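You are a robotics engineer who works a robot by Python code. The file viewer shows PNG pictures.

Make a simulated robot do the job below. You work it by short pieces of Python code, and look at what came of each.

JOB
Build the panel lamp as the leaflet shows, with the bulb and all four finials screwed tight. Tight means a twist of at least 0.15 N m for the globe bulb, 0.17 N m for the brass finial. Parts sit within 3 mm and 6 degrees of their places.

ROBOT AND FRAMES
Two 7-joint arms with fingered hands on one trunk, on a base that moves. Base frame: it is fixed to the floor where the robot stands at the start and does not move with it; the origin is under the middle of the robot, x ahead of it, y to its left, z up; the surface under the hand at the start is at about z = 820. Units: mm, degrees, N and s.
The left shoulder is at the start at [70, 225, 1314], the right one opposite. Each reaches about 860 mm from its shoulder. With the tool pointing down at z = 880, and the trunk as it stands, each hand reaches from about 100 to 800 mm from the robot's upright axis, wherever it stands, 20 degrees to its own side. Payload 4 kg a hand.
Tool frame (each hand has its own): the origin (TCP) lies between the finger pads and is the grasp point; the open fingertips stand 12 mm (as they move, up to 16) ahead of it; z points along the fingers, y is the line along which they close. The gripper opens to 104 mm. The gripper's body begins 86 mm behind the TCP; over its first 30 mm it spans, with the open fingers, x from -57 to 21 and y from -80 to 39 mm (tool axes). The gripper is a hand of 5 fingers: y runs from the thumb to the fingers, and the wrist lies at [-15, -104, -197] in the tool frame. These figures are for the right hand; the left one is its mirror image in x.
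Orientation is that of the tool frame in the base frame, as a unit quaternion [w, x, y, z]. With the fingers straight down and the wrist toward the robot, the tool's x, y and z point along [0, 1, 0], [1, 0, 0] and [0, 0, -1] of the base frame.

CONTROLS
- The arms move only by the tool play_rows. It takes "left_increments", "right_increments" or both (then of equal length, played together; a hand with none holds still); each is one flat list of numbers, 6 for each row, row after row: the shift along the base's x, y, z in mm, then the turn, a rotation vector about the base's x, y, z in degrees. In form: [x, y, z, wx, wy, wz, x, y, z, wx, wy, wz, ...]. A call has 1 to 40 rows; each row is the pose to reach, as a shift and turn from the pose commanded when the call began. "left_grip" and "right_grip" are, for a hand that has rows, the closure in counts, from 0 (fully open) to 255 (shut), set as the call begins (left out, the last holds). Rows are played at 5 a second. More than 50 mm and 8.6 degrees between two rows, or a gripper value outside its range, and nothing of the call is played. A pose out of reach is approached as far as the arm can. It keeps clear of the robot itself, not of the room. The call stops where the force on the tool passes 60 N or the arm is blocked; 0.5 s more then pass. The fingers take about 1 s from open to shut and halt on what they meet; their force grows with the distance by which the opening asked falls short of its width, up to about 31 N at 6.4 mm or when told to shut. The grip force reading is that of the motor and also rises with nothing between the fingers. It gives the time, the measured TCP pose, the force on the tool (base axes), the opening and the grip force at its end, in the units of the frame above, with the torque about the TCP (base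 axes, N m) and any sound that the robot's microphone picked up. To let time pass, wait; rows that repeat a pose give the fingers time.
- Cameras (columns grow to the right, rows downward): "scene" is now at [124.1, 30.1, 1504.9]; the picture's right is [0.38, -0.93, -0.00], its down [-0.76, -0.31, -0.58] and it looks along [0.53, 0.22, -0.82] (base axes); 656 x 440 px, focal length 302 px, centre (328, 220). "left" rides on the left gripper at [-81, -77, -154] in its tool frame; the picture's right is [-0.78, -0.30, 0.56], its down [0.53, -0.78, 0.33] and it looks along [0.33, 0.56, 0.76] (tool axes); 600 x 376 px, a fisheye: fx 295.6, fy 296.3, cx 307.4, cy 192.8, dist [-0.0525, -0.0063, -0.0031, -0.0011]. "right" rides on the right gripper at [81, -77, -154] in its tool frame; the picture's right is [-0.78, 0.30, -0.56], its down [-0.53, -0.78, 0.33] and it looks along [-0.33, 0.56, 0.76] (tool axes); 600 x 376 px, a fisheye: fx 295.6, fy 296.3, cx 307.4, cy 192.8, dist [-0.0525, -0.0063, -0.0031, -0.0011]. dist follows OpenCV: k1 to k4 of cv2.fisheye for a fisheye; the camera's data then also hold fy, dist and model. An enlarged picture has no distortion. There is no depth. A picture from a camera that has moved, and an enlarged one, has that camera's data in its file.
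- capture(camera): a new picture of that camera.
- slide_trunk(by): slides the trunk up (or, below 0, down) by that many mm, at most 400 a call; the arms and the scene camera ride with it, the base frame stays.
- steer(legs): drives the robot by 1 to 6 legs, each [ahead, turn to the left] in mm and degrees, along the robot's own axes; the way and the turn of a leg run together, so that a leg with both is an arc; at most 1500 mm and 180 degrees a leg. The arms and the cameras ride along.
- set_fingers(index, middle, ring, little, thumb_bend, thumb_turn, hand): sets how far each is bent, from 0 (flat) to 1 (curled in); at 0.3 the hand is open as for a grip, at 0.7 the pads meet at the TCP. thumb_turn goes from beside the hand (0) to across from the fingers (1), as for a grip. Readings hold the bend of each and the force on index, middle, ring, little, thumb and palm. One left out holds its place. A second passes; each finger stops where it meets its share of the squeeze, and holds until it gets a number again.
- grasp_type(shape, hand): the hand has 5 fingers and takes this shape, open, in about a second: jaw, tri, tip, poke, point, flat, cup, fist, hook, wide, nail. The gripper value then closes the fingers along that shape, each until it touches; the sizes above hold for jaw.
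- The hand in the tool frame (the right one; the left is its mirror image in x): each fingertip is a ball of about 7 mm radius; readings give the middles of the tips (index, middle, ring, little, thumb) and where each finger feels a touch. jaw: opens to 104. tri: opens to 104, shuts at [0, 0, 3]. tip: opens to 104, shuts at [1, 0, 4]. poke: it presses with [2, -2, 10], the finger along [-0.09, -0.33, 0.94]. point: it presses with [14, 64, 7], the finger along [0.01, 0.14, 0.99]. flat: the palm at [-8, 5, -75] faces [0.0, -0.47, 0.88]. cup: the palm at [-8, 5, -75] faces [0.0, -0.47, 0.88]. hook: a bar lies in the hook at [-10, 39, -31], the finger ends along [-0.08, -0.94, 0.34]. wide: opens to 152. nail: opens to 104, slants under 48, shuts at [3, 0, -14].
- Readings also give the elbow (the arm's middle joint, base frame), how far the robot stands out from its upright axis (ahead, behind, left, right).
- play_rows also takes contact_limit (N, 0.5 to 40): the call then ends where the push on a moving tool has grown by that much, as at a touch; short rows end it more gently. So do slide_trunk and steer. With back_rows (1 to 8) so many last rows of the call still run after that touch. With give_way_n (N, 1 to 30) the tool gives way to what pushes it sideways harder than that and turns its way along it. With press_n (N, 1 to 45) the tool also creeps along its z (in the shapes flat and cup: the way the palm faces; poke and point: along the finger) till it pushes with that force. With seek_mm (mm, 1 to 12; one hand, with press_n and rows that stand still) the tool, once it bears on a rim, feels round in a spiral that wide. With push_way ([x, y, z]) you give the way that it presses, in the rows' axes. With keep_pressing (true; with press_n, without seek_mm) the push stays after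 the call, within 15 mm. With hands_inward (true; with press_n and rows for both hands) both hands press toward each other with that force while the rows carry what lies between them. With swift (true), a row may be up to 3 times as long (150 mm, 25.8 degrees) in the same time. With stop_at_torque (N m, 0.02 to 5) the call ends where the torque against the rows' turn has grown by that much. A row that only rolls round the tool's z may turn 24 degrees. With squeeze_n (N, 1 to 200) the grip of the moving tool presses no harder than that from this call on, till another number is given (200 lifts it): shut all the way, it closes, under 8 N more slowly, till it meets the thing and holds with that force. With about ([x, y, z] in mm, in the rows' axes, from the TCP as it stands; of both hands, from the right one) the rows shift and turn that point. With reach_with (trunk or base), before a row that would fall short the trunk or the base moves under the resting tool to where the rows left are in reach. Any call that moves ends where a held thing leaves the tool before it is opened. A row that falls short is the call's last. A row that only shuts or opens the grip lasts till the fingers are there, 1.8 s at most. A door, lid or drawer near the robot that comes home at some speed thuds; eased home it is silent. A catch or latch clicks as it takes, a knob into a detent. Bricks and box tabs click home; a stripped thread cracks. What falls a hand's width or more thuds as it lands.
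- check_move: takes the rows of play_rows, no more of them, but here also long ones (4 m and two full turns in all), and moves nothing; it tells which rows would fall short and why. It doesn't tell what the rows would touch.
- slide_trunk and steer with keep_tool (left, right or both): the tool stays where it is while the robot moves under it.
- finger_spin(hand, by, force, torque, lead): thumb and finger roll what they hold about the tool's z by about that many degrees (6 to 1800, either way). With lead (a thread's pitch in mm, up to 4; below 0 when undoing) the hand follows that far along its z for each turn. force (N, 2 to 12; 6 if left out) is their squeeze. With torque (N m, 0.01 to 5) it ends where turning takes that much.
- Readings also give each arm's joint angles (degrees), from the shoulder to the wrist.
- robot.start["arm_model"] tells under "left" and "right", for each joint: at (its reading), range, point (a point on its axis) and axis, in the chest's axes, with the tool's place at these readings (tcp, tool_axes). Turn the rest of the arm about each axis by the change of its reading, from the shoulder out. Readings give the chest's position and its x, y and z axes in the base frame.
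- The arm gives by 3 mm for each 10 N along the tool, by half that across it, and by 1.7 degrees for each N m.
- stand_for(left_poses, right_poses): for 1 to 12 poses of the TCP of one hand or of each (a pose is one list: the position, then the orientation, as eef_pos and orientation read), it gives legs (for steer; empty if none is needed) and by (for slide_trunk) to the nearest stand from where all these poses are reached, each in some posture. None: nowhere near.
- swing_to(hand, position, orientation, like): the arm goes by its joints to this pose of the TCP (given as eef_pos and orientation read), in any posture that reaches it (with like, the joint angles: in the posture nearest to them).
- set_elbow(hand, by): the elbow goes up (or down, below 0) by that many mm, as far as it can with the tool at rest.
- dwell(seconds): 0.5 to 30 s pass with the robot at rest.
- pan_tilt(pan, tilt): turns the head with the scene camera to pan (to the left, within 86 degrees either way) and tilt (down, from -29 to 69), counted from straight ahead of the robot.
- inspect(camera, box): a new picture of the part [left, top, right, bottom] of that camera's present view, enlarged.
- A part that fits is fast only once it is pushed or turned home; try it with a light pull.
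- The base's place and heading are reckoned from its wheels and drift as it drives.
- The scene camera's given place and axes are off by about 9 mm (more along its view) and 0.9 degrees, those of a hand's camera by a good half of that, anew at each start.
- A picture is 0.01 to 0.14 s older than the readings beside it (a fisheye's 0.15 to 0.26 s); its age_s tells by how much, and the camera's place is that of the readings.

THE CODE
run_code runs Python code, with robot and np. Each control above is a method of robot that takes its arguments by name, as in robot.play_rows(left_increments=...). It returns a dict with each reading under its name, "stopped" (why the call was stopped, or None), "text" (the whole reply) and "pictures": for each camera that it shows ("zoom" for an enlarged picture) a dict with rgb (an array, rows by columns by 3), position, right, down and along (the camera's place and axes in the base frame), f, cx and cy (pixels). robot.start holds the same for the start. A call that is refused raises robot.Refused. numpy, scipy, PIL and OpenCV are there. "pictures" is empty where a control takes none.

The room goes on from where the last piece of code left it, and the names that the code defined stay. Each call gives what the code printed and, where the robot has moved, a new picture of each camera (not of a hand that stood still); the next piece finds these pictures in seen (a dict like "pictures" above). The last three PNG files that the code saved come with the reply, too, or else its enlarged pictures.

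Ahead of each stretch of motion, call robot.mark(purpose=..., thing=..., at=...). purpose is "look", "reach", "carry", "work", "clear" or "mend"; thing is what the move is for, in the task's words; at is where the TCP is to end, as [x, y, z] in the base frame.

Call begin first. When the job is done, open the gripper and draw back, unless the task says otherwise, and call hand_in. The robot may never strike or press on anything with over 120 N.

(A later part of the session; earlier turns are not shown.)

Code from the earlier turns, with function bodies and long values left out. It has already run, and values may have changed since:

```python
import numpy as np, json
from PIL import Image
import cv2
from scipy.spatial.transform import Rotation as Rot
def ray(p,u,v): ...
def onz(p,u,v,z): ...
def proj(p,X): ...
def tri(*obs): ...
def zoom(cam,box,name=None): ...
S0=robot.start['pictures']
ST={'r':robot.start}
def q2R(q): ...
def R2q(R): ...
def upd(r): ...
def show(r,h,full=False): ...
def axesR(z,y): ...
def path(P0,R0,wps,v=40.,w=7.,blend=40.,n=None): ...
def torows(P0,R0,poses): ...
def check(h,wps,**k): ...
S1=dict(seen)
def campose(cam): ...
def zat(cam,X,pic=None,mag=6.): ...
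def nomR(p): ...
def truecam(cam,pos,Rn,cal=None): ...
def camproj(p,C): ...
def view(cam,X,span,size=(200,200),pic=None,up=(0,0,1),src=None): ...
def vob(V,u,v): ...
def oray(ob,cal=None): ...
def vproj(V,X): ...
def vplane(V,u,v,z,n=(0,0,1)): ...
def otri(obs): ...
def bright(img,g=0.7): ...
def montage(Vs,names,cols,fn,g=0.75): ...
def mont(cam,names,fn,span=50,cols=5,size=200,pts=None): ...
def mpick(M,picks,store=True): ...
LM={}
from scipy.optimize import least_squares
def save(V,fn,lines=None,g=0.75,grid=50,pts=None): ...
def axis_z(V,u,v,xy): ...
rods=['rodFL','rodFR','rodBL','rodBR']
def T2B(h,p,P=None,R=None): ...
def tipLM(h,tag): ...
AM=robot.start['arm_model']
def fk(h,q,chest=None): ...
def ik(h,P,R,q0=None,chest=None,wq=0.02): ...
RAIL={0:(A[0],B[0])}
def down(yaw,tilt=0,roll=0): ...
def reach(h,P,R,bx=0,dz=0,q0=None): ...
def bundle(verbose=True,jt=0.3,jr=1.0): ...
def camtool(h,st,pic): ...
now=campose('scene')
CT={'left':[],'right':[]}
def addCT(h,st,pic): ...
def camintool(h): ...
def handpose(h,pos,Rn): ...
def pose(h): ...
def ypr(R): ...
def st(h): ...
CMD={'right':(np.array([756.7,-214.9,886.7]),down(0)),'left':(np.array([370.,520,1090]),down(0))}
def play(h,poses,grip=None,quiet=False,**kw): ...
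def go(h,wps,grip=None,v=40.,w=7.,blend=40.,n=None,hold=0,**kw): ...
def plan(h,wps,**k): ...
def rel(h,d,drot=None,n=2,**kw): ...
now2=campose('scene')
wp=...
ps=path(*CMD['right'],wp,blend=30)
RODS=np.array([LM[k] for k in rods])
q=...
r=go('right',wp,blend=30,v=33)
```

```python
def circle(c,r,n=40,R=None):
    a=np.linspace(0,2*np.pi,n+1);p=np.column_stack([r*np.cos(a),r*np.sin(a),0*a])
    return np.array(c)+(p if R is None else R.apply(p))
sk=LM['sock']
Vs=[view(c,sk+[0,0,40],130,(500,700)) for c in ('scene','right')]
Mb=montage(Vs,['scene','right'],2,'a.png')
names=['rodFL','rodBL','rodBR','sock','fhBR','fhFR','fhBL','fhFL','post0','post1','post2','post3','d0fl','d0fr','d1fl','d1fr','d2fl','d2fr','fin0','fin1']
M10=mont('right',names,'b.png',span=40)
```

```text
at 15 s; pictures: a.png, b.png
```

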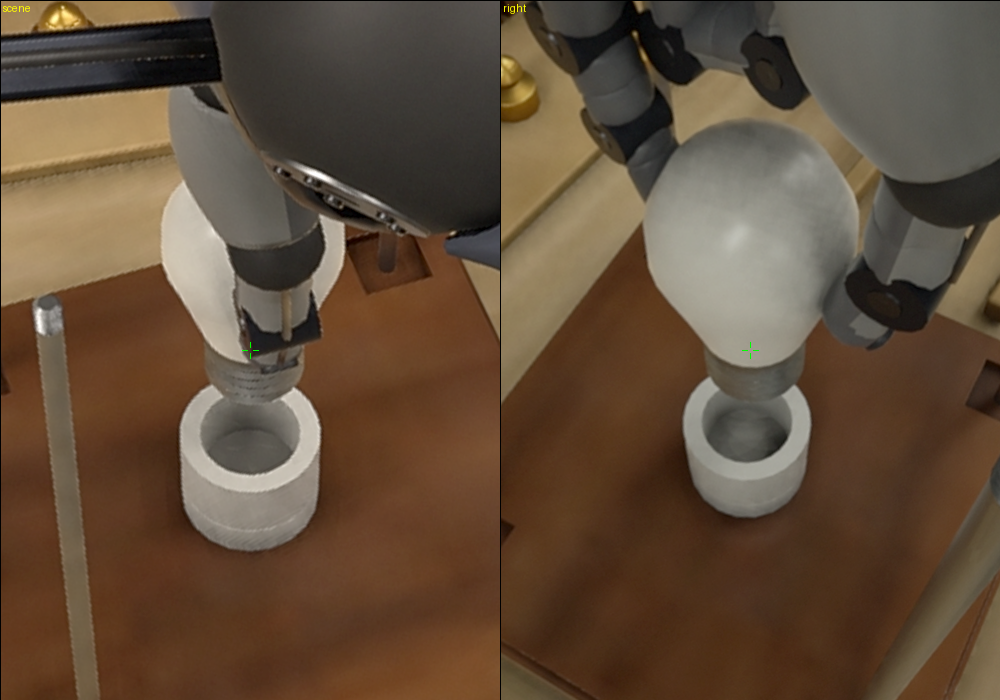

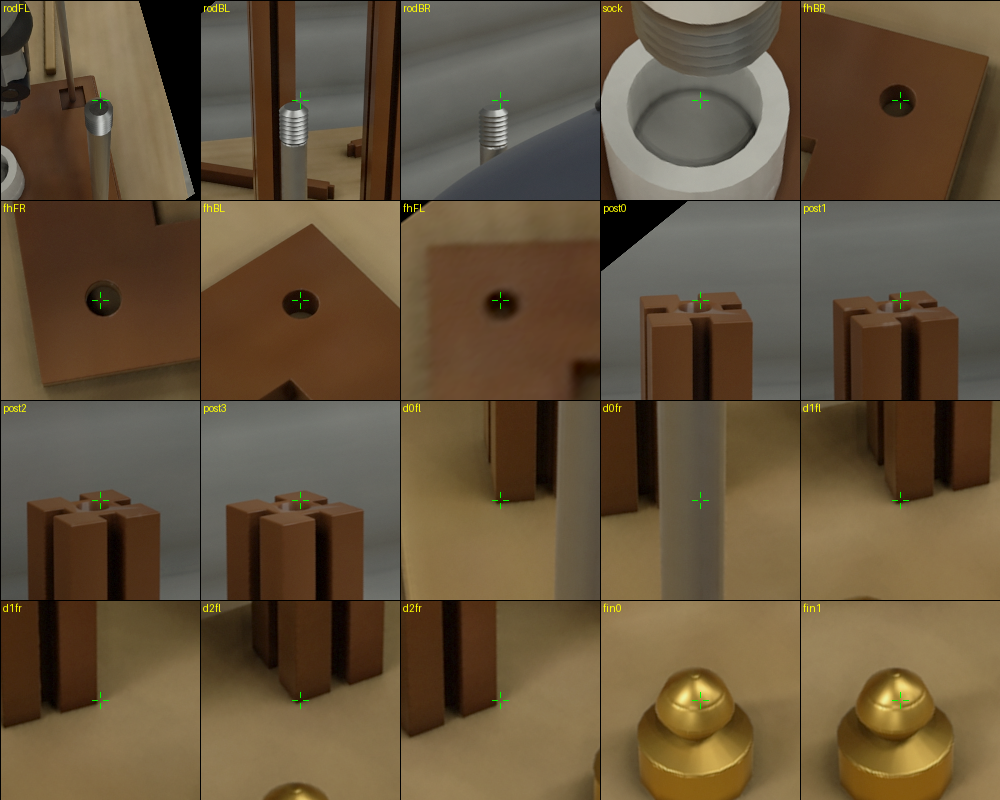

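```python
o=mpick(M10,dict(rodFL=(99,108),rodBL=(294,107),rodBR=(493,111),sock=(695,106),fhBR=(897,100),fhFR=(103,297),fhBL=(301,303),fhFL=(501,304),post0=(696,307),post1=(896,308),post2=(93,507),post3=(295,508),d0fl=(498,502),d1fl=(899,503),d1fr=(97,703),d2fl=(298,700),d2fr=(497,703),fin0=(695,704),fin1=(896,704)))
for k in('fin0','fin1'):o[k]['sig']=1.0
o['fhFL']['sig']=0.7
bundle(('rod','sock','post','fh','fin'),jt=0.6,jr=1.5)
B,e=otri([vob(Vs[0],254,364),vob(Vs[1],255,359)]);G,e2=otri([vob(Vs[0],253,243),vob(Vs[1],252,228)]);S,e3=otri([vob(Vs[0],250,434),vob(Vs[1],247,426)])
print('base end',B,e,'globe',G,e2,'socket',S,e3)
```

```text
scene mrad/mm [ -7.1 -17.1  -9.4  -6.4   3.4 -10.2] sd [1.8 1.7 1.6 1.3 1.1 0.9]
left mrad/mm [-4.7 -1.3 10.1 -0.8 -1.2 -2.8] sd [2.1 2.2 1.7 0.8 0.8 1. ]
right mrad/mm [ 3.  -6.8  2.3 -7.2 -5.8  0.5] sd [1.6 1.4 1.4 0.7 0.6 1.1]
rms 0.24 cost 39.0 [('post0', 'left', 1.1), ('fhBR', 'left', 0.8), ('rodBR', 'left', 0.6), ('rodFL', 'left', 0.5), ('T0lix', 'scene', 0.5), ('p0R', 'scene', 0.5), ('d2fl', 'right', 0.5), ('fhFL', 'right', 0.5)]
  jit left [ 291.2  440.7 1244.1] [ 0.  -0.3  0.2 -0.5 -0.4 -0.6]
  jit left [ 447.7   50.2 1262.9] [-0.   0.3 -0.1  1.1  0.8  0.4]
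  jit right [ 375.7 -103.8 1230. ] [-0.5  0.6 -2.4 -0.4 -0.1  0.8]
  jit right [ 433.8   52.4 1127.3] [-0.1 -0.3  0.4  0.3 -0.  -0. ]
  jit right [ 679.3 -136.9 1097.5] [ 0.8 -0.   0.7  0.6  0.1 -0.7]
  jit scene [ 123.8   30.  1503.9] [ 0.  -0.1 -0.2  0.  -0.   0.4]
  jit scene [ 123.9   30.2 1505.6] [-0.1  0.1  0.2  0.   0.3 -0. ]
fhBL [565.2 240.  826.5] [1.  0.6 1.3]
fhBR [572.7 110.1 826.5] [1.  0.5 1.3]
fhFL [435.2 232.6 826.6] [0.8 0.6 1.3]
fhFR [442.7 102.6 826.6] [0.8 0.5 1.3]
fin0 [697.4  -0.1 845.3] [1.3 0.8 1.5]
fin1 [703.  -57.6 845.3] [1.3 0.8 1.5]
fin2 [ 713.  -112.2  845.3] [1.4 1.  1.5]
fin3 [ 685.8 -169.5  845.3] [1.3 0.9 1.5]
post0 [ 757.3   31.  1023.2] [1.3 0.6 1.1]
post1 [ 760.8  -29.2 1023.2] [1.3 0.6 1.1]
post2 [ 763.6  -89.1 1023.3] [1.2 0.6 1.1]
post3 [ 767.6 -149.2 1023.2] [1.3 0.7 1.1]
rodBL [ 565.1   44.3 1058.6] [0.9 0.6 1. ]
rodBR [ 586.4  -84.3 1058.6] [1.  0.6 1. ]
rodFL [ 436.4   22.9 1058.7] [0.7 0.6 1. ]
rodFR [ 457.9 -105.9 1058.6] [0.8 0.6 1. ]
sock [511.1 -30.8 882. ] [0.9 0.6 1.5]
base end [509.1 -31.9 919. ] [0.3, 0.3] globe [509.4 -31.8 972.9] [1.2, 1.2] socket [511.  -30.5 880.7] [0.9, 0.9]
at 15 s; pictures: none, as the robot has not moved
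```

```python
P,R=CMD['right'];P1=P+[1.8,1.3,-20]
ps=[(P+[0.6,0.4,-4],R),(P+[1.2,0.9,-9],R),(P+[1.8,1.3,-14],R)]+[(P+[1.8,1.3,-z],R) for z in list(np.arange(19,35,5))+list(np.arange(37,60,2.5))]
CMDXY=P1[:2].copy()
r=play('right',ps,contact_limit=3)
Vs=[view(c,sk+[0,0,20],110,(500,600)) for c in ('scene','right')]
Mb=montage(Vs,['scene','right'],2,'a.png')
```

```text
t 17.9 stopped: stopped in row 11 (right hand): the force on the tool changed by as much as was asked; the commanded pose now lies on the row's line, as far along as the tool got
  eef_pos [510.8, -31.4, 933.8] | contact_force [0.3, -0.9, -1.8] | wrist_torque [-0.03, 0.0, -0.02] | opening 37.8 | grasp_force 7.4 | finger forces [7.4, 0.0, 0.1, 0.0, 7.4, 0.1] | joint angles [33.2, 16.5, -56.3, 104.5, 5.1, -89.3, 59.1]
   ["right joints allow a turn about the tool's z of: [50.0, -220.0]", "stopped in row 11 (right hand): the force on the tool changed by as much as was asked; the commanded pose now lies on the row's line, as far along as the tool got"]
  pose right [511.1 -30.2 934.7] yaw,tilt,roll [-1.8, 0.2, 0.1] tips [[0.1, 25.6, 4.8], [-9.1, -2.9, -59.0], [-0.6, -29.5, 2.9]]
at 18 s; pictures: scene, right, a.png
```

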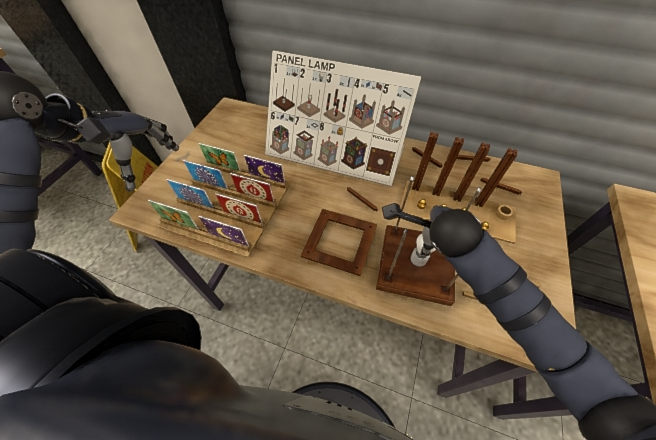

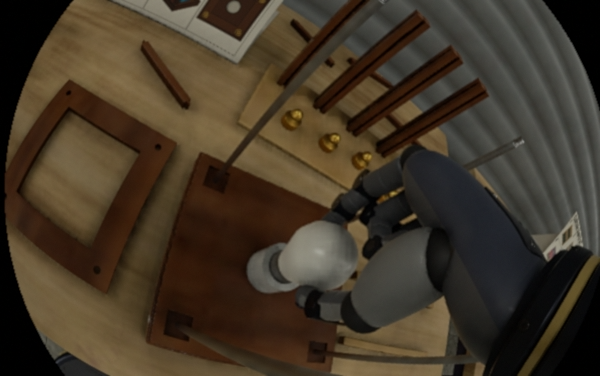

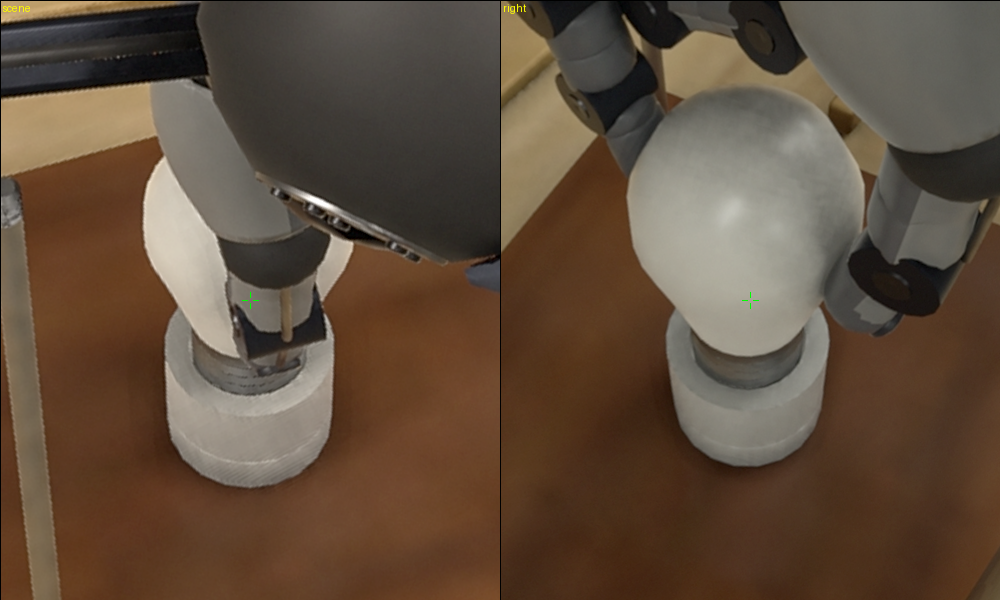

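```python
robot.mark(purpose='work',thing='globe bulb',at=[511,-31,922])
r=play('right',[CMD['right']]*4,press_n=3)
print(r['text'])
Vs=[view(c,sk+[0,0,20],110,(500,600)) for c in ('scene','right')]
Mb=montage(Vs,['scene','right'],2,'a.png')
```

```text
t 18.8 stopped: None
  eef_pos [512.8, -31.0, 932.6] | contact_force [-0.4, -1.0, 3.0] | wrist_torque [-0.02, 0.0, 0.0] | opening 38.1 | grasp_force 8.0 | finger forces [7.5, 0.0, 0.0, 0.0, 8.1, 0.0] | joint angles [33.1, 16.6, -56.3, 104.4, 5.0, -89.0, 59.1]
   ["right joints allow a turn about the tool's z of: [50.0, -220.0]"]
  pose right [512.1 -30.6 933.7] yaw,tilt,roll [-1.84, 0.41, 0.17] tips [[0.1, 25.6, 4.8], [-9.1, -2.9, -59.0], [-0.6, -29.5, 2.9]]
t: 18.8
left_eef_pos: [368.9, 520.2, 1089.9]
left_orientation: [0.0, 0.706, 0.708, 0.0]
left_contact_force: [0.3, -0.6, -1.3]
left_mean force: [0.12, 0.17, 0.25]
left_wrist_torque: [-0.01, -0.01, -0.01]
left_opening: 103.8
left_grasp_force: 0.0
left_shape: jaw
left_bend: [0.3, 0.3, 0.3, 0.3, 0.3, 0.97]
left_finger forces: [0.1, 0.1, 0.0, 0.1, 0.0, 0.0]
left_fingertips: [[-5.7, 57.8, 3.0], [11.2, 59.0, 4.2], [27.6, 60.2, 0.0], [43.3, 56.7, -19.4], [-0.1, -59.5, 2.0]]
left_joint angles: [-16.3, 46.5, 50.4, 117.5, 63.4, -91.8, -7.8]
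left_elbow: [22.1, 472.9, 1108.3]
right_eef_pos: [512.8, -31.0, 932.6]
right_orientation: [0.001, 0.718, 0.696, 0.003]
right_contact_force: [-0.4, -1.0, 3.0]
right_mean force: [-0.67, -1.51, 2.19]
right_wrist_torque: [-0.02, 0.0, 0.0]
right_opening: 38.1
right_grasp_force: 8.0
right_shape: tip
right_bend: [0.56, 1.0, 1.0, 1.0, 0.55, 1.0]
right_finger forces: [7.5, 0.0, 0.0, 0.0, 8.1, 0.0]
right_fingertips: [[0.1, 25.6, 4.8], [-9.1, -2.9, -59.0], [-24.4, -4.7, -64.4], [-38.1, -6.4, -70.3], [-0.6, -29.5, 2.9]]
right_touch: [[-0.1, 19.2, 3.5], -, -, -, [-1.3, -23.9, 2.7]]
right_joint angles: [33.1, 16.6, -56.3, 104.4, 5.0, -89.0, 59.1]
right_elbow: [254.3, -302.1, 1049.8]
right joints allow a turn about the tool's z of: [50.0, -220.0]
trunk travel left (down, up): [-810.0, 130.0]
robot x, y, heading: [0.7, 0.7, -0.1]
stands out: [561.0, 270.0, 582.0, 374.0]
chest position: [-0.6, -0.1, 1314.9]
chest axes: [[1.0, 0.0, 0.0004], [0.0, 1.0, 0.0001], [-0.0004, -0.0001, 1.0]]
head pan, tilt: [22.1, 54.8]
at 19 s; pictures: scene, a.png
```

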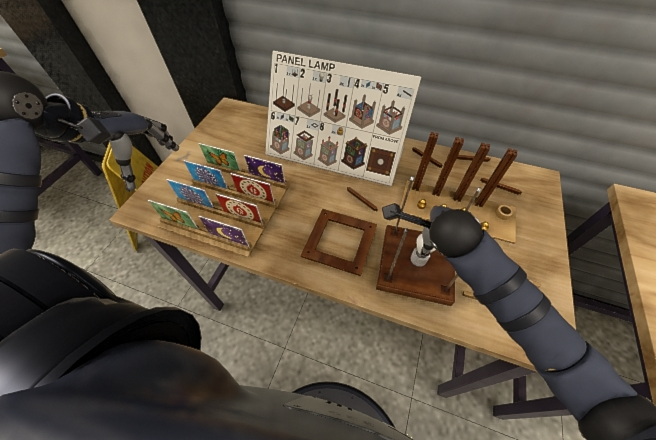

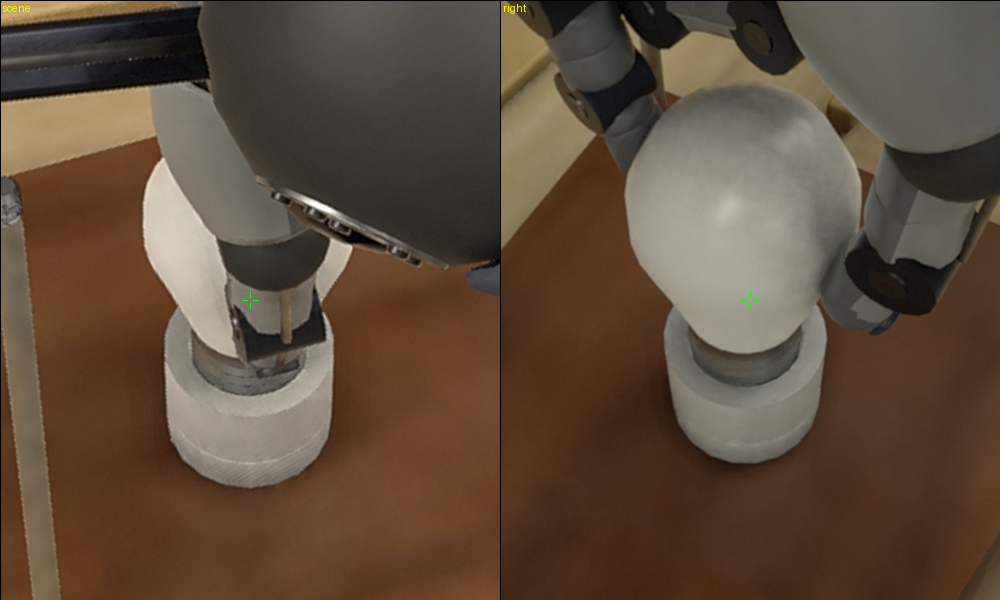

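```python
r=upd(robot.finger_spin(hand='right',by=360,force=6,torque=0.1,lead=3.6));show(r,'right');st('right');CMD['right']=pose('right')
print({k:v for k,v in r.items() if k not in ST['r'] or not k.startswith(('left','right','text','pictures'))})
Vs=[view(c,sk+[0,0,20],110,(500,600)) for c in ('scene','right')]
Mb=montage(Vs,['scene','right'],2,'a.png')
```

```text
t 41.3 stopped: None
  eef_pos [512.4, -30.2, 927.1] | contact_force [-0.5, -0.6, -1.4] | wrist_torque [0.02, 0.0, 0.02] | opening 45.6 | grasp_force 0.1 | finger forces [0.0, 0.0, 0.0, 0.0, 0.1, 0.1] | joint angles [32.8, 16.5, -56.5, 103.8, 4.8, -88.4, 59.3]
   ['fingers rolled: 358.0', 'strokes: 11']
  pose right [512.8 -29.5 928.1] yaw,tilt,roll [-1.8, 0.17, 0.12] tips [[5.5, 28.4, 4.9], [-9.4, -3.4, -51.4], [-6.3, -33.2, 4.1]]
{'stopped': None, 't': 41.3, 'trunk travel left (down, up)': [-810.0, 130.0], 'robot x, y, heading': [0.7, 0.7, -0.1], 'stands out': [563.0, 270.0, 582.0, 373.0], 'chest position': [-0.1, 0.2, 1314.9], 'chest axes': [[1.0, 0.0, -0.0001], [0.0, 1.0, -0.0002], [0.0001, 0.0002, 1.0]], 'head pan, tilt': [22.1, 54.8], 'fingers rolled': 358.0, 'strokes': 11}
at 41 s; pictures: scene, right, a.png
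```

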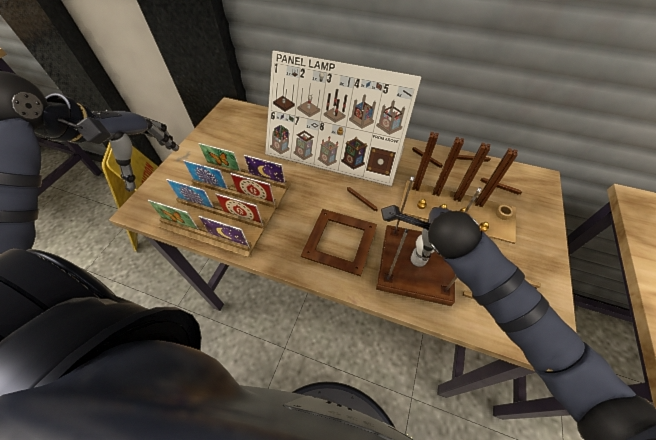

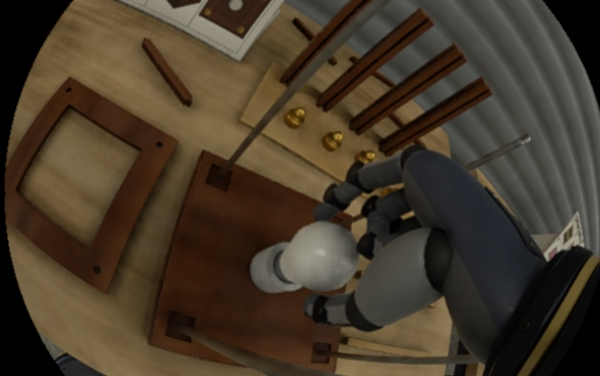

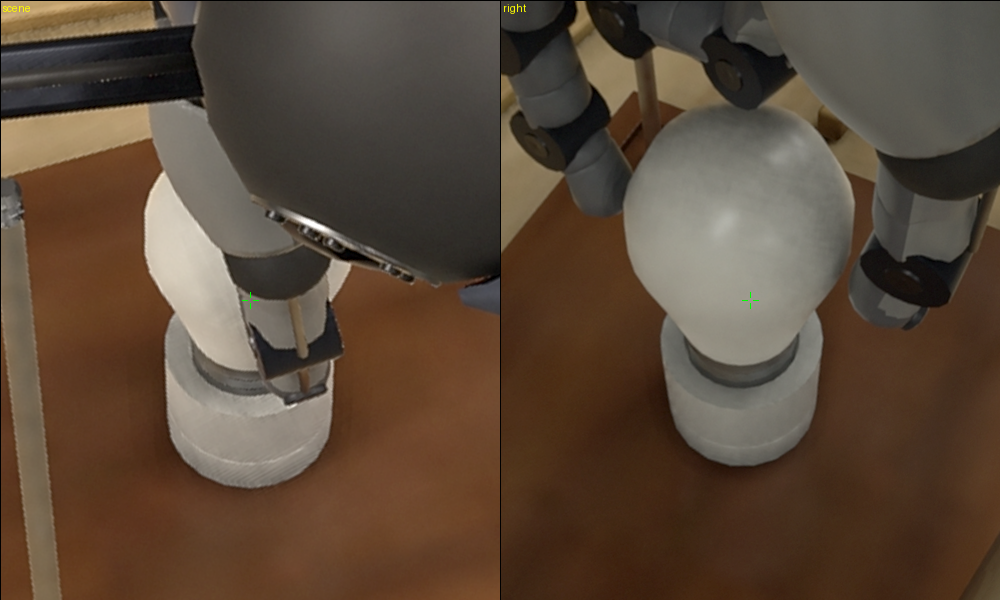

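```python
r=upd(robot.finger_spin(hand='right',by=900,force=8,torque=0.1,lead=3.6));show(r,'right');st('right');CMD['right']=pose('right')
Vs=[view(c,sk+[0,0,20],110,(500,600)) for c in ('scene','right')]
Mb=montage(Vs,['scene','right'],2,'a.png')
```

```text
t 68.0 stopped: the twist at the wrist rose to the torque asked for
  eef_pos [511.8, -29.7, 923.3] | contact_force [-0.6, 0.7, -0.6] | wrist_torque [-0.02, -0.01, 0.0] | opening 47.9 | grasp_force 0.1 | finger forces [0.0, 0.1, 0.0, 0.0, 0.1, 0.0] | joint angles [32.5, 16.6, -56.6, 103.4, 4.5, -87.8, 59.4]
   ['fingers rolled: 459.0', 'strokes: 12', 'stopped: the twist at the wrist rose to the torque asked for']
  pose right [511.8 -30.8 923.7] yaw,tilt,roll [-1.85, 0.21, 0.14] tips [[-0.8, 30.2, 3.4], [-9.4, -3.4, -51.4], [0.4, -34.2, 3.0]]
at 68 s; pictures: scene, right, a.png
```

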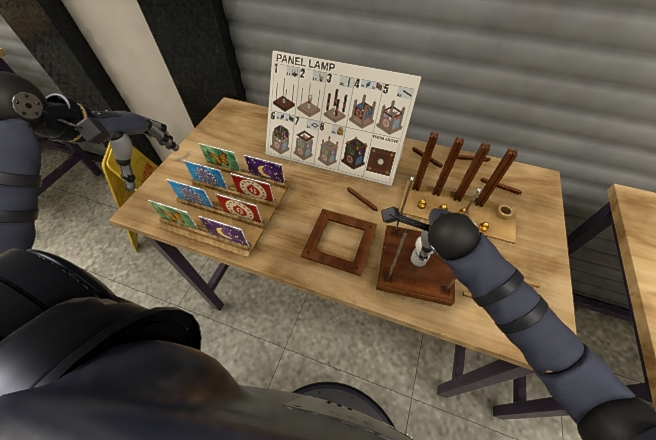

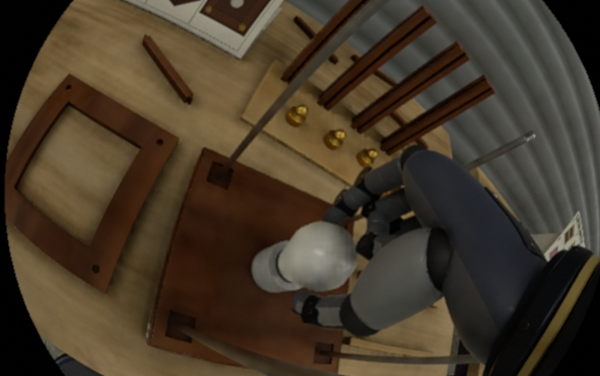

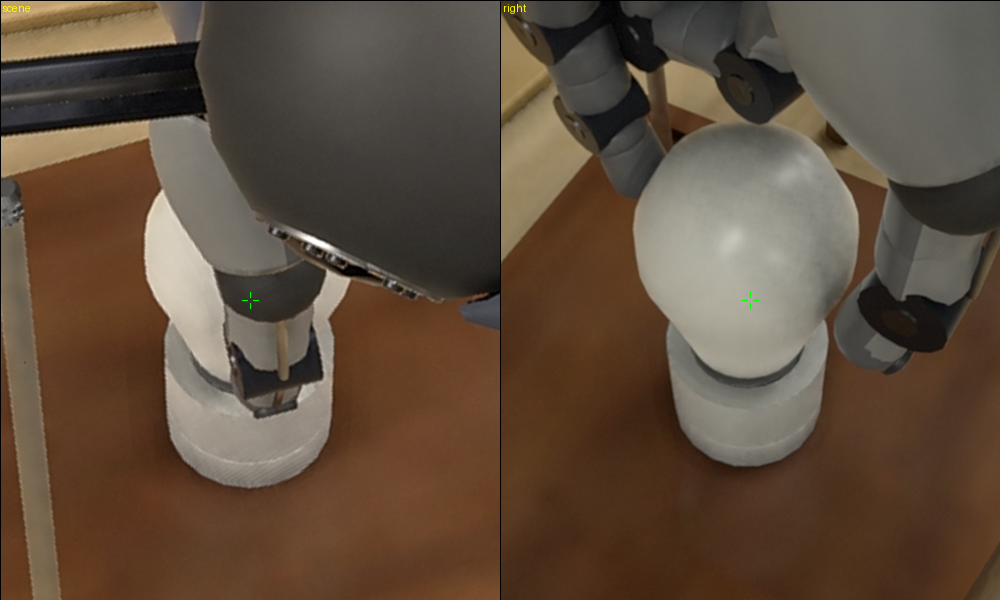

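```python
before=view('scene',[511,-31,850],260,(700,700))
r=play('right',[CMD['right']]*2,grip=255,squeeze_n=15)
P,R=CMD['right']
r=play('right',[(P,Rot.from_euler('z',-a,degrees=True)*R) for a in np.arange(1,13.1,1.0)],stop_at_torque=0.2)
after=view('scene',[511,-31,850],260,(700,700))
montage([before,after],['before','after'],2,'a.png');
```

```text
t 69.5 stopped: None
  eef_pos [511.8, -29.7, 922.9] | contact_force [0.2, 0.2, 0.2] | wrist_torque [0.0, 0.01, -0.03] | opening 38.5 | grasp_force 14.3 | finger forces [13.9, 0.0, 0.0, 0.1, 14.2, 0.0] | joint angles [32.5, 16.5, -56.6, 103.3, 4.5, -87.8, 59.4]
   ["right joints allow a turn about the tool's z of: [50.0, -220.0]"]
  pose right [511.8 -30.7 923.3] yaw,tilt,roll [-1.88, 0.18, 0.12] tips [[-0.3, 24.1, 4.0], [-8.8, -3.6, -55.1], [-0.1, -29.5, 2.8]]
t 72.1 stopped: stopped in row 8 (right hand): the torque grew by the amount asked; the commanded pose is now the measured one
  eef_pos [511.9, -29.2, 922.9] | contact_force [-0.8, -0.6, 1.2] | wrist_torque [0.02, -0.03, 0.2] | opening 38.5 | grasp_force 15.0 | finger forces [14.7, 0.0, 0.1, 0.0, 14.7, 0.0] | joint angles [31.9, 14.0, -56.1, 102.1, 1.0, -91.8, 63.8]
   ["right joints allow a turn about the tool's z of: [50.0, -230.0]", 'stopped in row 8 (right hand): the torque grew by the amount asked; the commanded pose is now the measured one']
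  pose right [511.7 -30.6 923. ] yaw,tilt,roll [-8.29, 0.08, 0.11] tips [[1.5, 24.6, 3.8], [-9.7, -1.9, -58.8], [-2.2, -29.0, 3.0]]
at 72 s; pictures: scene, right, a.png
```

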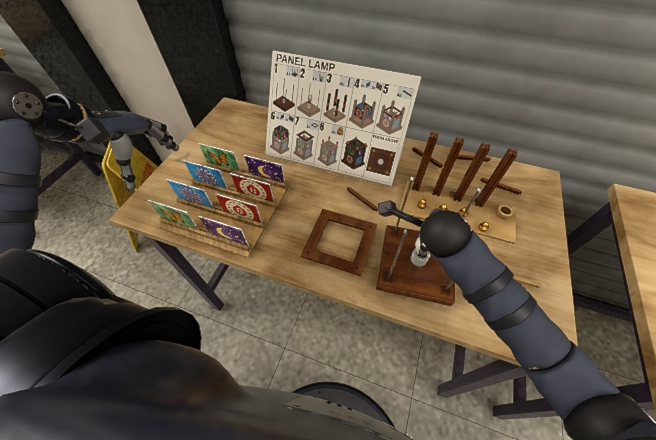

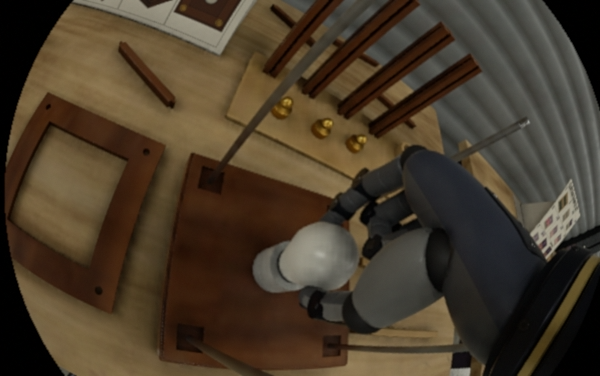

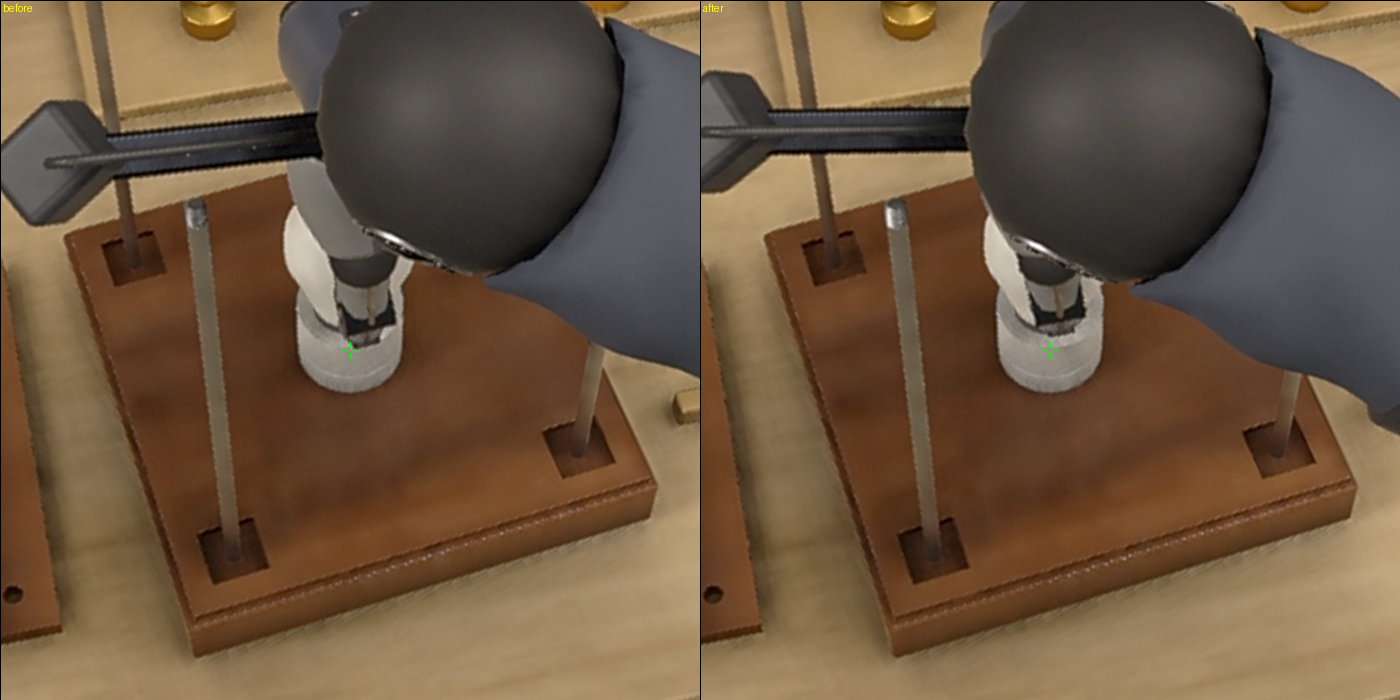

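```python
P,R=CMD['right']
r=play('right',[(P,Rot.from_euler('z',-a,degrees=True)*R) for a in (0.7,1.5,1.5)])
print(r['right_wrist_torque'],r.get('right_mean force'))
```

```text
t 72.8 stopped: None
  eef_pos [511.9, -29.5, 922.9] | contact_force [-1.4, -0.9, 0.9] | wrist_torque [0.01, 0.0, 0.28] | opening 38.2 | grasp_force 15.3 | finger forces [13.9, 0.0, 0.0, 0.0, 14.4, 0.0] | joint angles [31.8, 13.6, -55.9, 101.8, 0.3, -92.6, 64.7]
   ["right joints allow a turn about the tool's z of: [40.0, -230.0]"]
  pose right [511.2 -30.3 923.3] yaw,tilt,roll [-9.79, 0.06, 0.16] tips [[1.5, 24.6, 3.8], [-9.7, -1.9, -58.8], [-2.2, -29.0, 3.0]]
[0.01, 0.0, 0.28] None
at 73 s; pictures: scene
```

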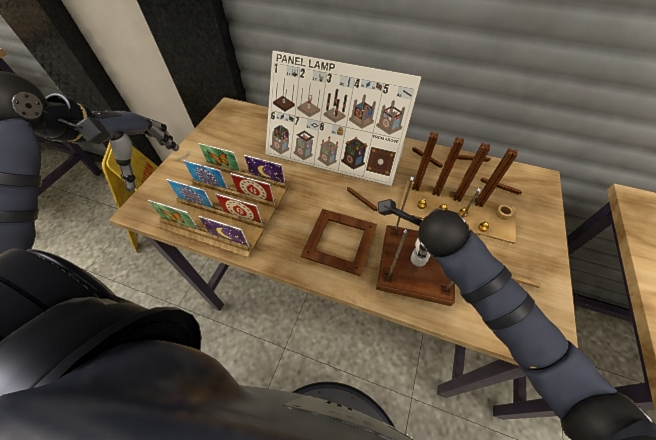

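```python
import itertools
def ikpref(h,P,R,bx=0,dz=0,by=0,q0=None,j6=105):
    ch=(np.array([bx,by,1314+dz]),np.eye(3));rg=np.array(AM[h]['range'])
    q0=np.array([35,25,-35,100,20,-85,30.]) if q0 is None else np.array(q0,float)
    def f(q):
        p,r,pts=fk(h,q,ch)
        return np.r_[p-P,np.degrees((r*R.inv()).as_rotvec())*3,(q-q0)*0.003,max(0,abs(q[5])-j6)*0.1,max(0,20-q[3])*0.1,(pts[3][2]-ch[0][2]+330)*0.001]
    s=least_squares(f,np.clip(q0,rg[:,0]+2,rg[:,1]-2),bounds=(rg[:,0]+1,rg[:,1]-1),xtol=1e-4,ftol=1e-5);e=f(s.x)
    return s.x,round(float(np.linalg.norm(e[:6])),1),fk(h,s.x,ch)[2][3]
for bx,dz in [(0,0),(0,60),(80,130),(120,130)]:
  for al in (0,20):
    print('bx',bx,'dz',dz,'alpha',al)
    for n,P,yaw in [('pick3',[767,-149,1007],3),('pick0',[757,31,1007],3),('FL hi',[436,23,1250],9.4),('FL hi99',[436,23,1250],99.4),('FR hi',[458,-106,1250],9.4),('FR hi99',[458,-106,1250],99.4),('BL hi',[565,44,1250],9.4),('BL hi99',[565,44,1250],99.4)]:
        print('   ',n,*ikpref('right',np.array(P),down(yaw,0,al),bx,dz))
print(down(0,0,20).apply([0,0,1]))
```

```text
bx 0 dz 0 alpha 0
    pick3 [ 60.    4.7 -26.9  45.2  17.6 -64.5  13.6] 0.0 [ 364.3 -243.2 1164.8]
    pick0 [ 72.  -16.8 -36.2  17.3  12.2 -54.4  29.2] 0.1 [ 372.1 -118.2 1233.2]
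    FL hi [  96.6   16.6  -70.5  117.3   67.5 -105.3   83.9] 0.0 [ 388.5 -301.5 1357.6]
    FL hi99 [  69.9    9.5  -37.3   99.4   87.6 -105.1  -18.7] 0.0 [ 382.9 -267.4 1216.4]
    FR hi [  86.3   38.   -57.8  125.6   68.  -105.3   67.2] 0.0 [ 340.5 -414.8 1307.5]
    FR hi99 [  70.1   29.8  -35.3  100.3  101.3 -105.2  -30. ] 0.0 [ 350.  -379.2 1230. ]
    BL hi [  82.4    5.9  -56.1   90.5   45.4 -105.3   55.1] 0.0 [ 398.4 -242.3 1281.6]
    BL hi99 [  78.4   -1.1  -33.9   62.1   76.6 -105.1  -44. ] 0.0 [ 396.2 -207.4 1264.2]
bx 0 dz 0 alpha 20
    pick3 [ 58.3   7.7 -17.9  42.8  35.3 -60.4   7. ] 0.0 [ 358.9 -263.2 1158.1]
    pick0 [ 62.5  -8.9 -26.   33.8  23.6 -53.6  24.2] 0.0 [ 366.2 -165.1 1180.3]
    FL hi [  74.1   19.   -49.4  124.2   57.7 -105.2   81.1] 0.0 [ 378.3 -317.9 1239.9]
    FL hi99 [  74.5    9.6  -43.8   83.7  103.  -105.2  -15.7] 0.0 [ 389.5 -266.5 1240.7]
    FR hi [  61.9   35.   -29.5  127.2   65.6 -105.1   62.8] 0.0 [ 321.5 -406.3 1199.6]
    FR hi99 [  79.3   30.3  -51.3   84.7  117.5 -105.3  -28.1] 0.0 [ 359.9 -378.  1271.9]
    BL hi [  64.7    1.2  -32.6   96.7   35.7 -105.1   49.4] 0.0 [ 375.6 -221.1 1188.4]
    BL hi99 [  93.4   -4.8  -58.    28.7  106.3 -105.5  -49.5] 0.0 [ 396.1 -180.5 1344.4]
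bx 0 dz 60 alpha 0
    pick3 [ 58.5   3.6 -29.2  36.8  18.3 -54.8  13.5] 0.0 [ 360.2 -235.8 1216.4]
    pick0 [ 72.7 -17.5 -80.4   7.6  52.3 -40.9  34.3] 7.7 [ 365.7 -107.1 1285.3]
    FL hi [  87.    16.9  -72.9  121.    57.6 -105.3   84.6] 0.0 [ 391.  -302.6 1362.9]
    FL hi99 [  59.9    9.1  -36.5  102.8   80.3 -105.1  -23. ] 0.0 [ 361.5 -265.5 1223.8]
    FR hi [  73.1   37.7  -55.6  129.6   56.9 -105.2   65.5] 0.0 [ 332.8 -413.6 1306.2]
    FR hi99 [  59.4   28.8  -31.9  103.8   94.  -105.1  -33.9] 0.0 [ 331.9 -374.6 1239. ]
    BL hi [  70.6    4.5  -52.8   94.    34.2 -105.3   51.6] 0.0 [ 385.4 -234.8 1276.1]
    BL hi99 [  69.2   -2.3  -30.3   66.2   68.8 -105.1  -47.2] 0.0 [ 383.9 -201.6 1273.5]
bx 0 dz 60 alpha 20
    pick3 [ 57.7   6.2 -18.6  32.4  38.2 -51.    1.2] 0.0 [ 358.  -254.  1214.7]
    pick0 [ 64.6 -11.7 -26.5  17.2  27.7 -40.6  18.5] 0.1 [ 367.8 -149.1 1252.4]
    FL hi [  60.7   17.8  -48.6  127.4   45.9 -105.2   75.5] 0.0 [ 354.4 -311.7 1229.7]
    FL hi99 [  65.6    9.4  -42.4   86.7   95.9 -105.1  -19.2] 0.0 [ 374.5 -265.6 1252.2]
    FR hi [  47.1   31.   -24.5  130.6   54.7 -105.1   55.8] 0.0 [ 292.5 -387.9 1191.9]
    FR hi99 [  69.2   29.6  -46.9   87.6  109.9 -105.2  -30.7] 0.0 [ 349.6 -375.5 1282.5]
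    BL hi [  51.6   -5.4  -26.    99.6   21.9 -104.6   38.8] 0.0 [ 337.9 -185.1 1184.6]
    BL hi99 [  83.1   -4.4  -46.6   35.5   91.8 -105.3  -49.3] 0.0 [ 397.  -185.  1348.6]
bx 80 dz 130 alpha 0
    pick3 [ 39.8  10.8 -32.   61.9  14.3 -58.4  22.2] 0.0 [ 371.7 -276.2 1204.4]
    pick0 [ 46.6  -9.  -41.   45.6   1.1 -57.6  38.8] 0.0 [ 395.5 -160.2 1232.5]
    FL hi [  87.    14.1  -87.1  134.5   53.8 -105.4  104.8] 0.0 [ 474.4 -286.  1428. ]
    FL hi99 [  43.8   10.5  -38.5  121.    71.8 -105.   -18. ] 0.0 [ 387.4 -272.6 1219.1]
    FR hi [  69.    40.7  -66.9  143.    51.8 -105.    78.8] 10.7 [ 397.6 -426.1 1357.6]
    FR hi99 [  39.9   30.1  -25.3  123.1   87.5 -105.   -30. ] 0.0 [ 349.7 -383.2 1233.5]
    BL hi [  66.6   11.3  -66.1  111.4   35.6 -105.3   68.6] 0.0 [ 453.3 -271.6 1321.4]
    BL hi99 [  52.     1.7  -32.7   90.9   66.  -105.   -38.4] 0.0 [ 420.3 -223.8 1253.9]
bx 80 dz 130 alpha 20
    pick3 [ 37.4  12.6 -21.8  58.7  36.1 -51.9  10.6] 0.0 [ 361.1 -289.5 1198.1]
    pick0 [ 41.2  -3.7 -32.3  51.9  18.1 -48.3  31.1] 0.0 [ 378.9 -192.9 1207.8]
    FL hi [  52.7   21.3  -61.6  141.8   34.7 -105.2   86.8] 0.0 [ 405.3 -328.6 1261.5]
    FL hi99 [  48.1   10.6  -40.5  106.5   87.  -105.1  -12.9] 0.0 [ 403.4 -272.7 1237.4]
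    FR hi [ 34.   40.6 -29.1 143.   52.8 -96.7  61.7] 14.2 [ 307.8 -432.6 1240.9]
    FR hi99 [  48.4   31.6  -36.   108.4  101.3 -105.1  -24.2] 0.0 [ 375.4 -387.8 1265.3]
    BL hi [  36.3   -0.7  -33.6  117.2   17.9 -104.7   44.6] 0.0 [ 358.8 -209.7 1188.3]
    BL hi99 [  61.3    2.5  -40.4   71.4   83.9 -105.1  -33.7] 0.0 [ 446.8 -226.6 1298.7]
bx 120 dz 130 alpha 0
    pick3 [ 33.3  14.4 -32.5  74.5  13.  -63.1  25.7] 0.0 [ 380.7 -296.6 1183.8]
    pick0 [ 39.5  -5.2 -43.   60.7  -0.8 -64.8  41.1] 0.0 [ 409.4 -181.7 1200.7]
    FL hi [  93.2    9.5  -91.2  139.3   59.  -105.4  116.7] 0.0 [ 518.2 -259.6 1462. ]
    FL hi99 [  42.3   11.1  -40.9  128.5   71.6 -105.   -11.6] 0.0 [ 420.5 -275.9 1212.8]
    FR hi [  80.6   37.9  -76.2  143.    62.5 -104.4   88.3] 33.5 [ 459.1 -412.6 1404.1]
    FR hi99 [  36.4   31.4  -23.8  131.3   88.6 -105.   -24.9] 0.0 [ 374.2 -390.2 1224.9]
    BL hi [  73.2   13.3  -74.2  118.3   42.1 -105.3   80.5] 0.0 [ 503.2 -282.  1355.2]
    BL hi99 [  49.1    3.9  -35.1  100.4   67.7 -105.   -31.7] 0.0 [ 450.1 -236.1 1240.4]
bx 120 dz 130 alpha 20
    pick3 [ 30.   16.2 -22.5  71.8  34.4 -54.9  16.4] 0.0 [ 365.4 -309.7 1177. ]
    pick0 [ 34.   -0.5 -34.1  65.8  14.9 -53.6  35.7] 0.0 [ 387.9 -211.  1179.7]
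    FL hi [  66.3   20.1  -72.9  143.    44.1 -104.8  102.1] 16.7 [ 482.1 -320.7 1322.5]
    FL hi99 [  44.8   10.9  -40.9  114.8   86.4 -105.    -7. ] 0.0 [ 430.8 -274.3 1223.1]
    FR hi [  33.4   37.1  -25.8  143.    59.1 -103.5   61. ] 39.5 [ 352.7 -417.  1229.8]
    FR hi99 [  43.6   32.6  -33.   117.4  101.6 -105.1  -18.9] 0.0 [ 397.7 -393.7 1250.1]
    BL hi [  40.1    7.5  -43.   124.6   24.4 -105.1   58.5] 0.0 [ 412.9 -254.7 1201.9]
    BL hi99 [  56.8    4.7  -40.5   83.1   84.6 -105.1  -26.5] 0.0 [ 474.2 -238.9 1276.1]
[ 0.   0.3 -0.9]
at 73 s; pictures: none, as the robot has not moved
```

```python
robot.mark(purpose='clear',thing='globe bulb',at=[511,-31,1095])
P,R=CMD['right']
ps=[(P,R)]*2+path(P,R,[(P+[0,0,50],down(-4)),([514,-33,1095],down(-2))],v=35)
r=play('right',ps,grip=105)
AL=20
def postgrasp(i,depth=15,yaw=3.2):
    R=down(yaw,0,AL);G=LM['post%d'%i]-[0,0,depth];return G-R.apply([0,0,3.5]),R
Pg,Rg=postgrasp(3)
robot.mark(purpose='reach',thing='post',at=Pg.tolist())
wp=[([600,-70,1108],down(0,0,8)),(Pg+[-10,0,62],Rg),(Pg+[0,0,35],Rg),(Pg,Rg)]
check('right',wp,blend=25)
r=go('right',wp,grip=135,blend=25,v=35)
def tipsB(h,idx=(0,4)):
    P,R=pose(h);return [P+R.apply(ST['r'][h+'_fingertips'][i]) for i in idx]
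Vs=[view(c,Pg,90,(500,600)) for c in ('right','scene')]
def two(Vs,fn,pts=None,lines=None,g=0.75):
    ims=[]
    for V in Vs: save(V,'tmp_.png',lines=lines,pts=pts,g=g);ims.append(np.array(Image.open('tmp_.png')))
    import os;os.remove('tmp_.png');Image.fromarray(np.hstack(ims)).save(fn)
two(Vs,'a.png',pts=tipsB('right')+[LM['post3']])
```

```text
t 76.0 stopped: None
  eef_pos [514.8, -31.0, 1096.0] | contact_force [0.0, 0.4, -0.6] | wrist_torque [-0.04, 0.01, 0.02] | opening 62.3 | grasp_force 0.1 | finger forces [0.0, 0.0, 0.0, 0.0, 0.0, 0.1] | joint angles [49.0, 12.1, -48.7, 113.3, 17.4, -112.5, 56.2]
   ["right joints allow a turn about the tool's z of: [100.0, -230.0]"]
  pose right [ 514.8  -30.6 1095.2] yaw,tilt,roll [-2.48, -0.08, 0.07] tips [[0.0, 37.4, 4.1], [-8.7, -2.4, -46.4], [0.1, -39.0, 3.0]]
10 rows: every row is in reach
right fingertips at the last pose, as now bent (base frame): [[805.0, -147.0, 1008.0], [766.0, -175.0, 1053.0], [763.0, -193.0, 1056.0], [762.0, -206.0, 1058.0], [729.0, -151.0, 1009.0]]
t 78.8 stopped: None
  eef_pos [768.6, -150.7, 1011.6] | contact_force [-0.2, 0.2, 0.5] | wrist_torque [-0.02, -0.04, 0.0] | opening 48.5 | grasp_force 0.1 | finger forces [0.0, 0.1, 0.1, 0.0, 0.0, 0.1] | joint angles [60.1, 11.5, -28.1, 43.1, 43.8, -58.3, 10.7]
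   ["right joints allow a turn about the tool's z of: [50.0, -30.0]"]
  pose right [ 768.5 -149.8 1012.9] yaw,tilt,roll [2.98, 0.06, 20.26] tips [[0.1, 31.0, 4.5], [-8.9, -3.8, -47.1], [0.5, -33.4, 3.1]]
at 79 s; pictures: scene, right, a.png
```

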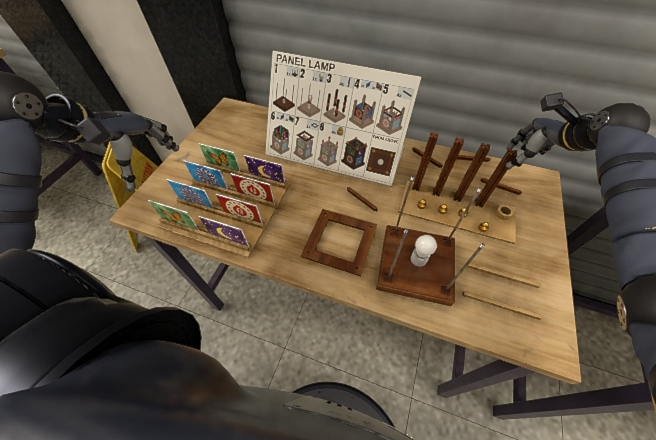

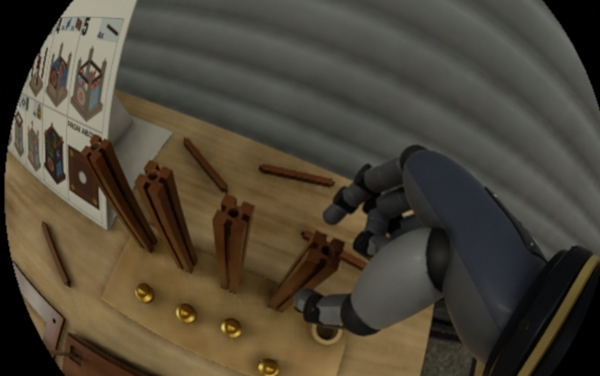

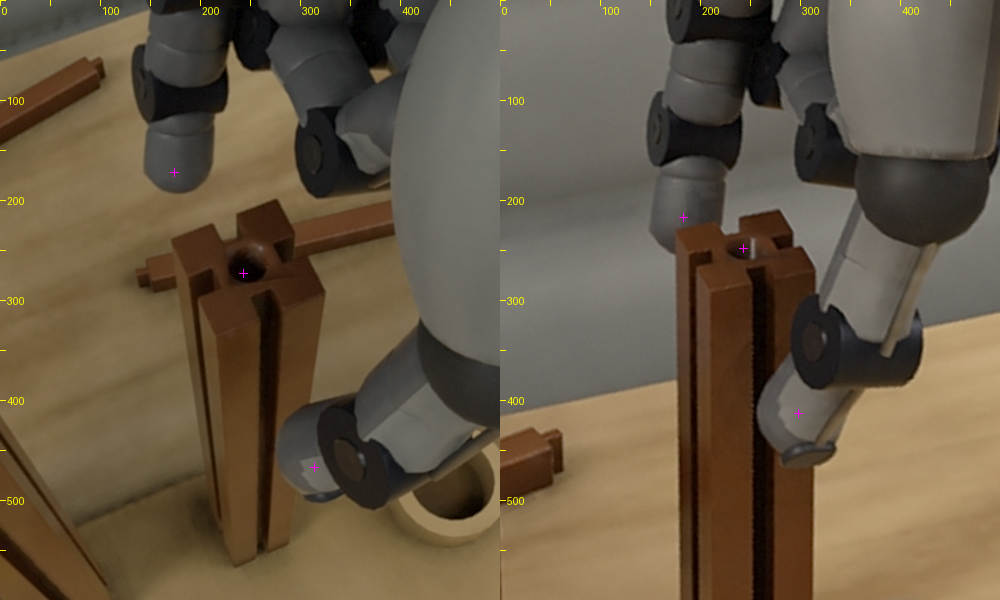

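```python
CTF={'right':(np.array([81,-77.3,-153.7]),camintool('right')[1]),'left':(np.array([-81,-77.3,-153.7]),camintool('left')[1])}
def rawcam(cam): return robot.capture(camera=cam)['pictures'][cam]
def fused(h,pic):
    p,Rc=CTF[h];R1=Rot.from_matrix(nomR(pic))*Rc.inv();R2=q2R(ST['r'][h+'_orientation'])
    R=Rot.concatenate([R1,R2]).mean();P=(np.array(pic['position'])-R.apply(p)+np.array(ST['r'][h+'_eef_pos']))/2
    return P,R
def pose(h): return fused(h,rawcam(h))
def campose(cam):
    pic=dict(rawcam(cam))
    if cam!='scene':
        P,R=fused(cam,pic);p,Rc=CTF[cam];M=(R*Rc).as_matrix()
        pic.update(position=P+R.apply(p),right=M[:,0],down=M[:,1],along=M[:,2])
    return pic
def handof(V):
    p,Rc=CTF[V['cam']];R=Rot.from_matrix(V['Rn'])*Rc.inv();return V['pos']-R.apply(p),R
LM['ra2L']=RAIL[2][0]+[-4,0,-2];LM['ra1L']=RAIL[1][0]+[-4,0,-2];LM['ra1R']=RAIL[1][1]+[-4,0,-2];LM['ra2R']=RAIL[2][1]+[-4,0,-2]
LM['ra0L']=RAIL[0][0]+[-2,0,0];LM['ra0R']=RAIL[0][1]+[-2,0,0]
LM['T1rix'],LM['T1rth']=tipsB('right')
names=['post0','post1','post2','post3','d0fr','d1fr','d2fr','d2fl','d3fl','fin0','fin1','fin2','ra3L','ra2L','ra2R','ra1L','ra1R','ra0R','T1rix','T1rth']
M11=mont('right',names,'a.png',span=36);M12=mont('scene',['ra2L','ra2R','ra1L','ra1R','ra0R','ra0L','T1rix','T1rth','rodFL','rodFR','rodBL','rodBR'],'b.png',span=36)
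```

```text
at 79 s; pictures: a.png, b.png
```

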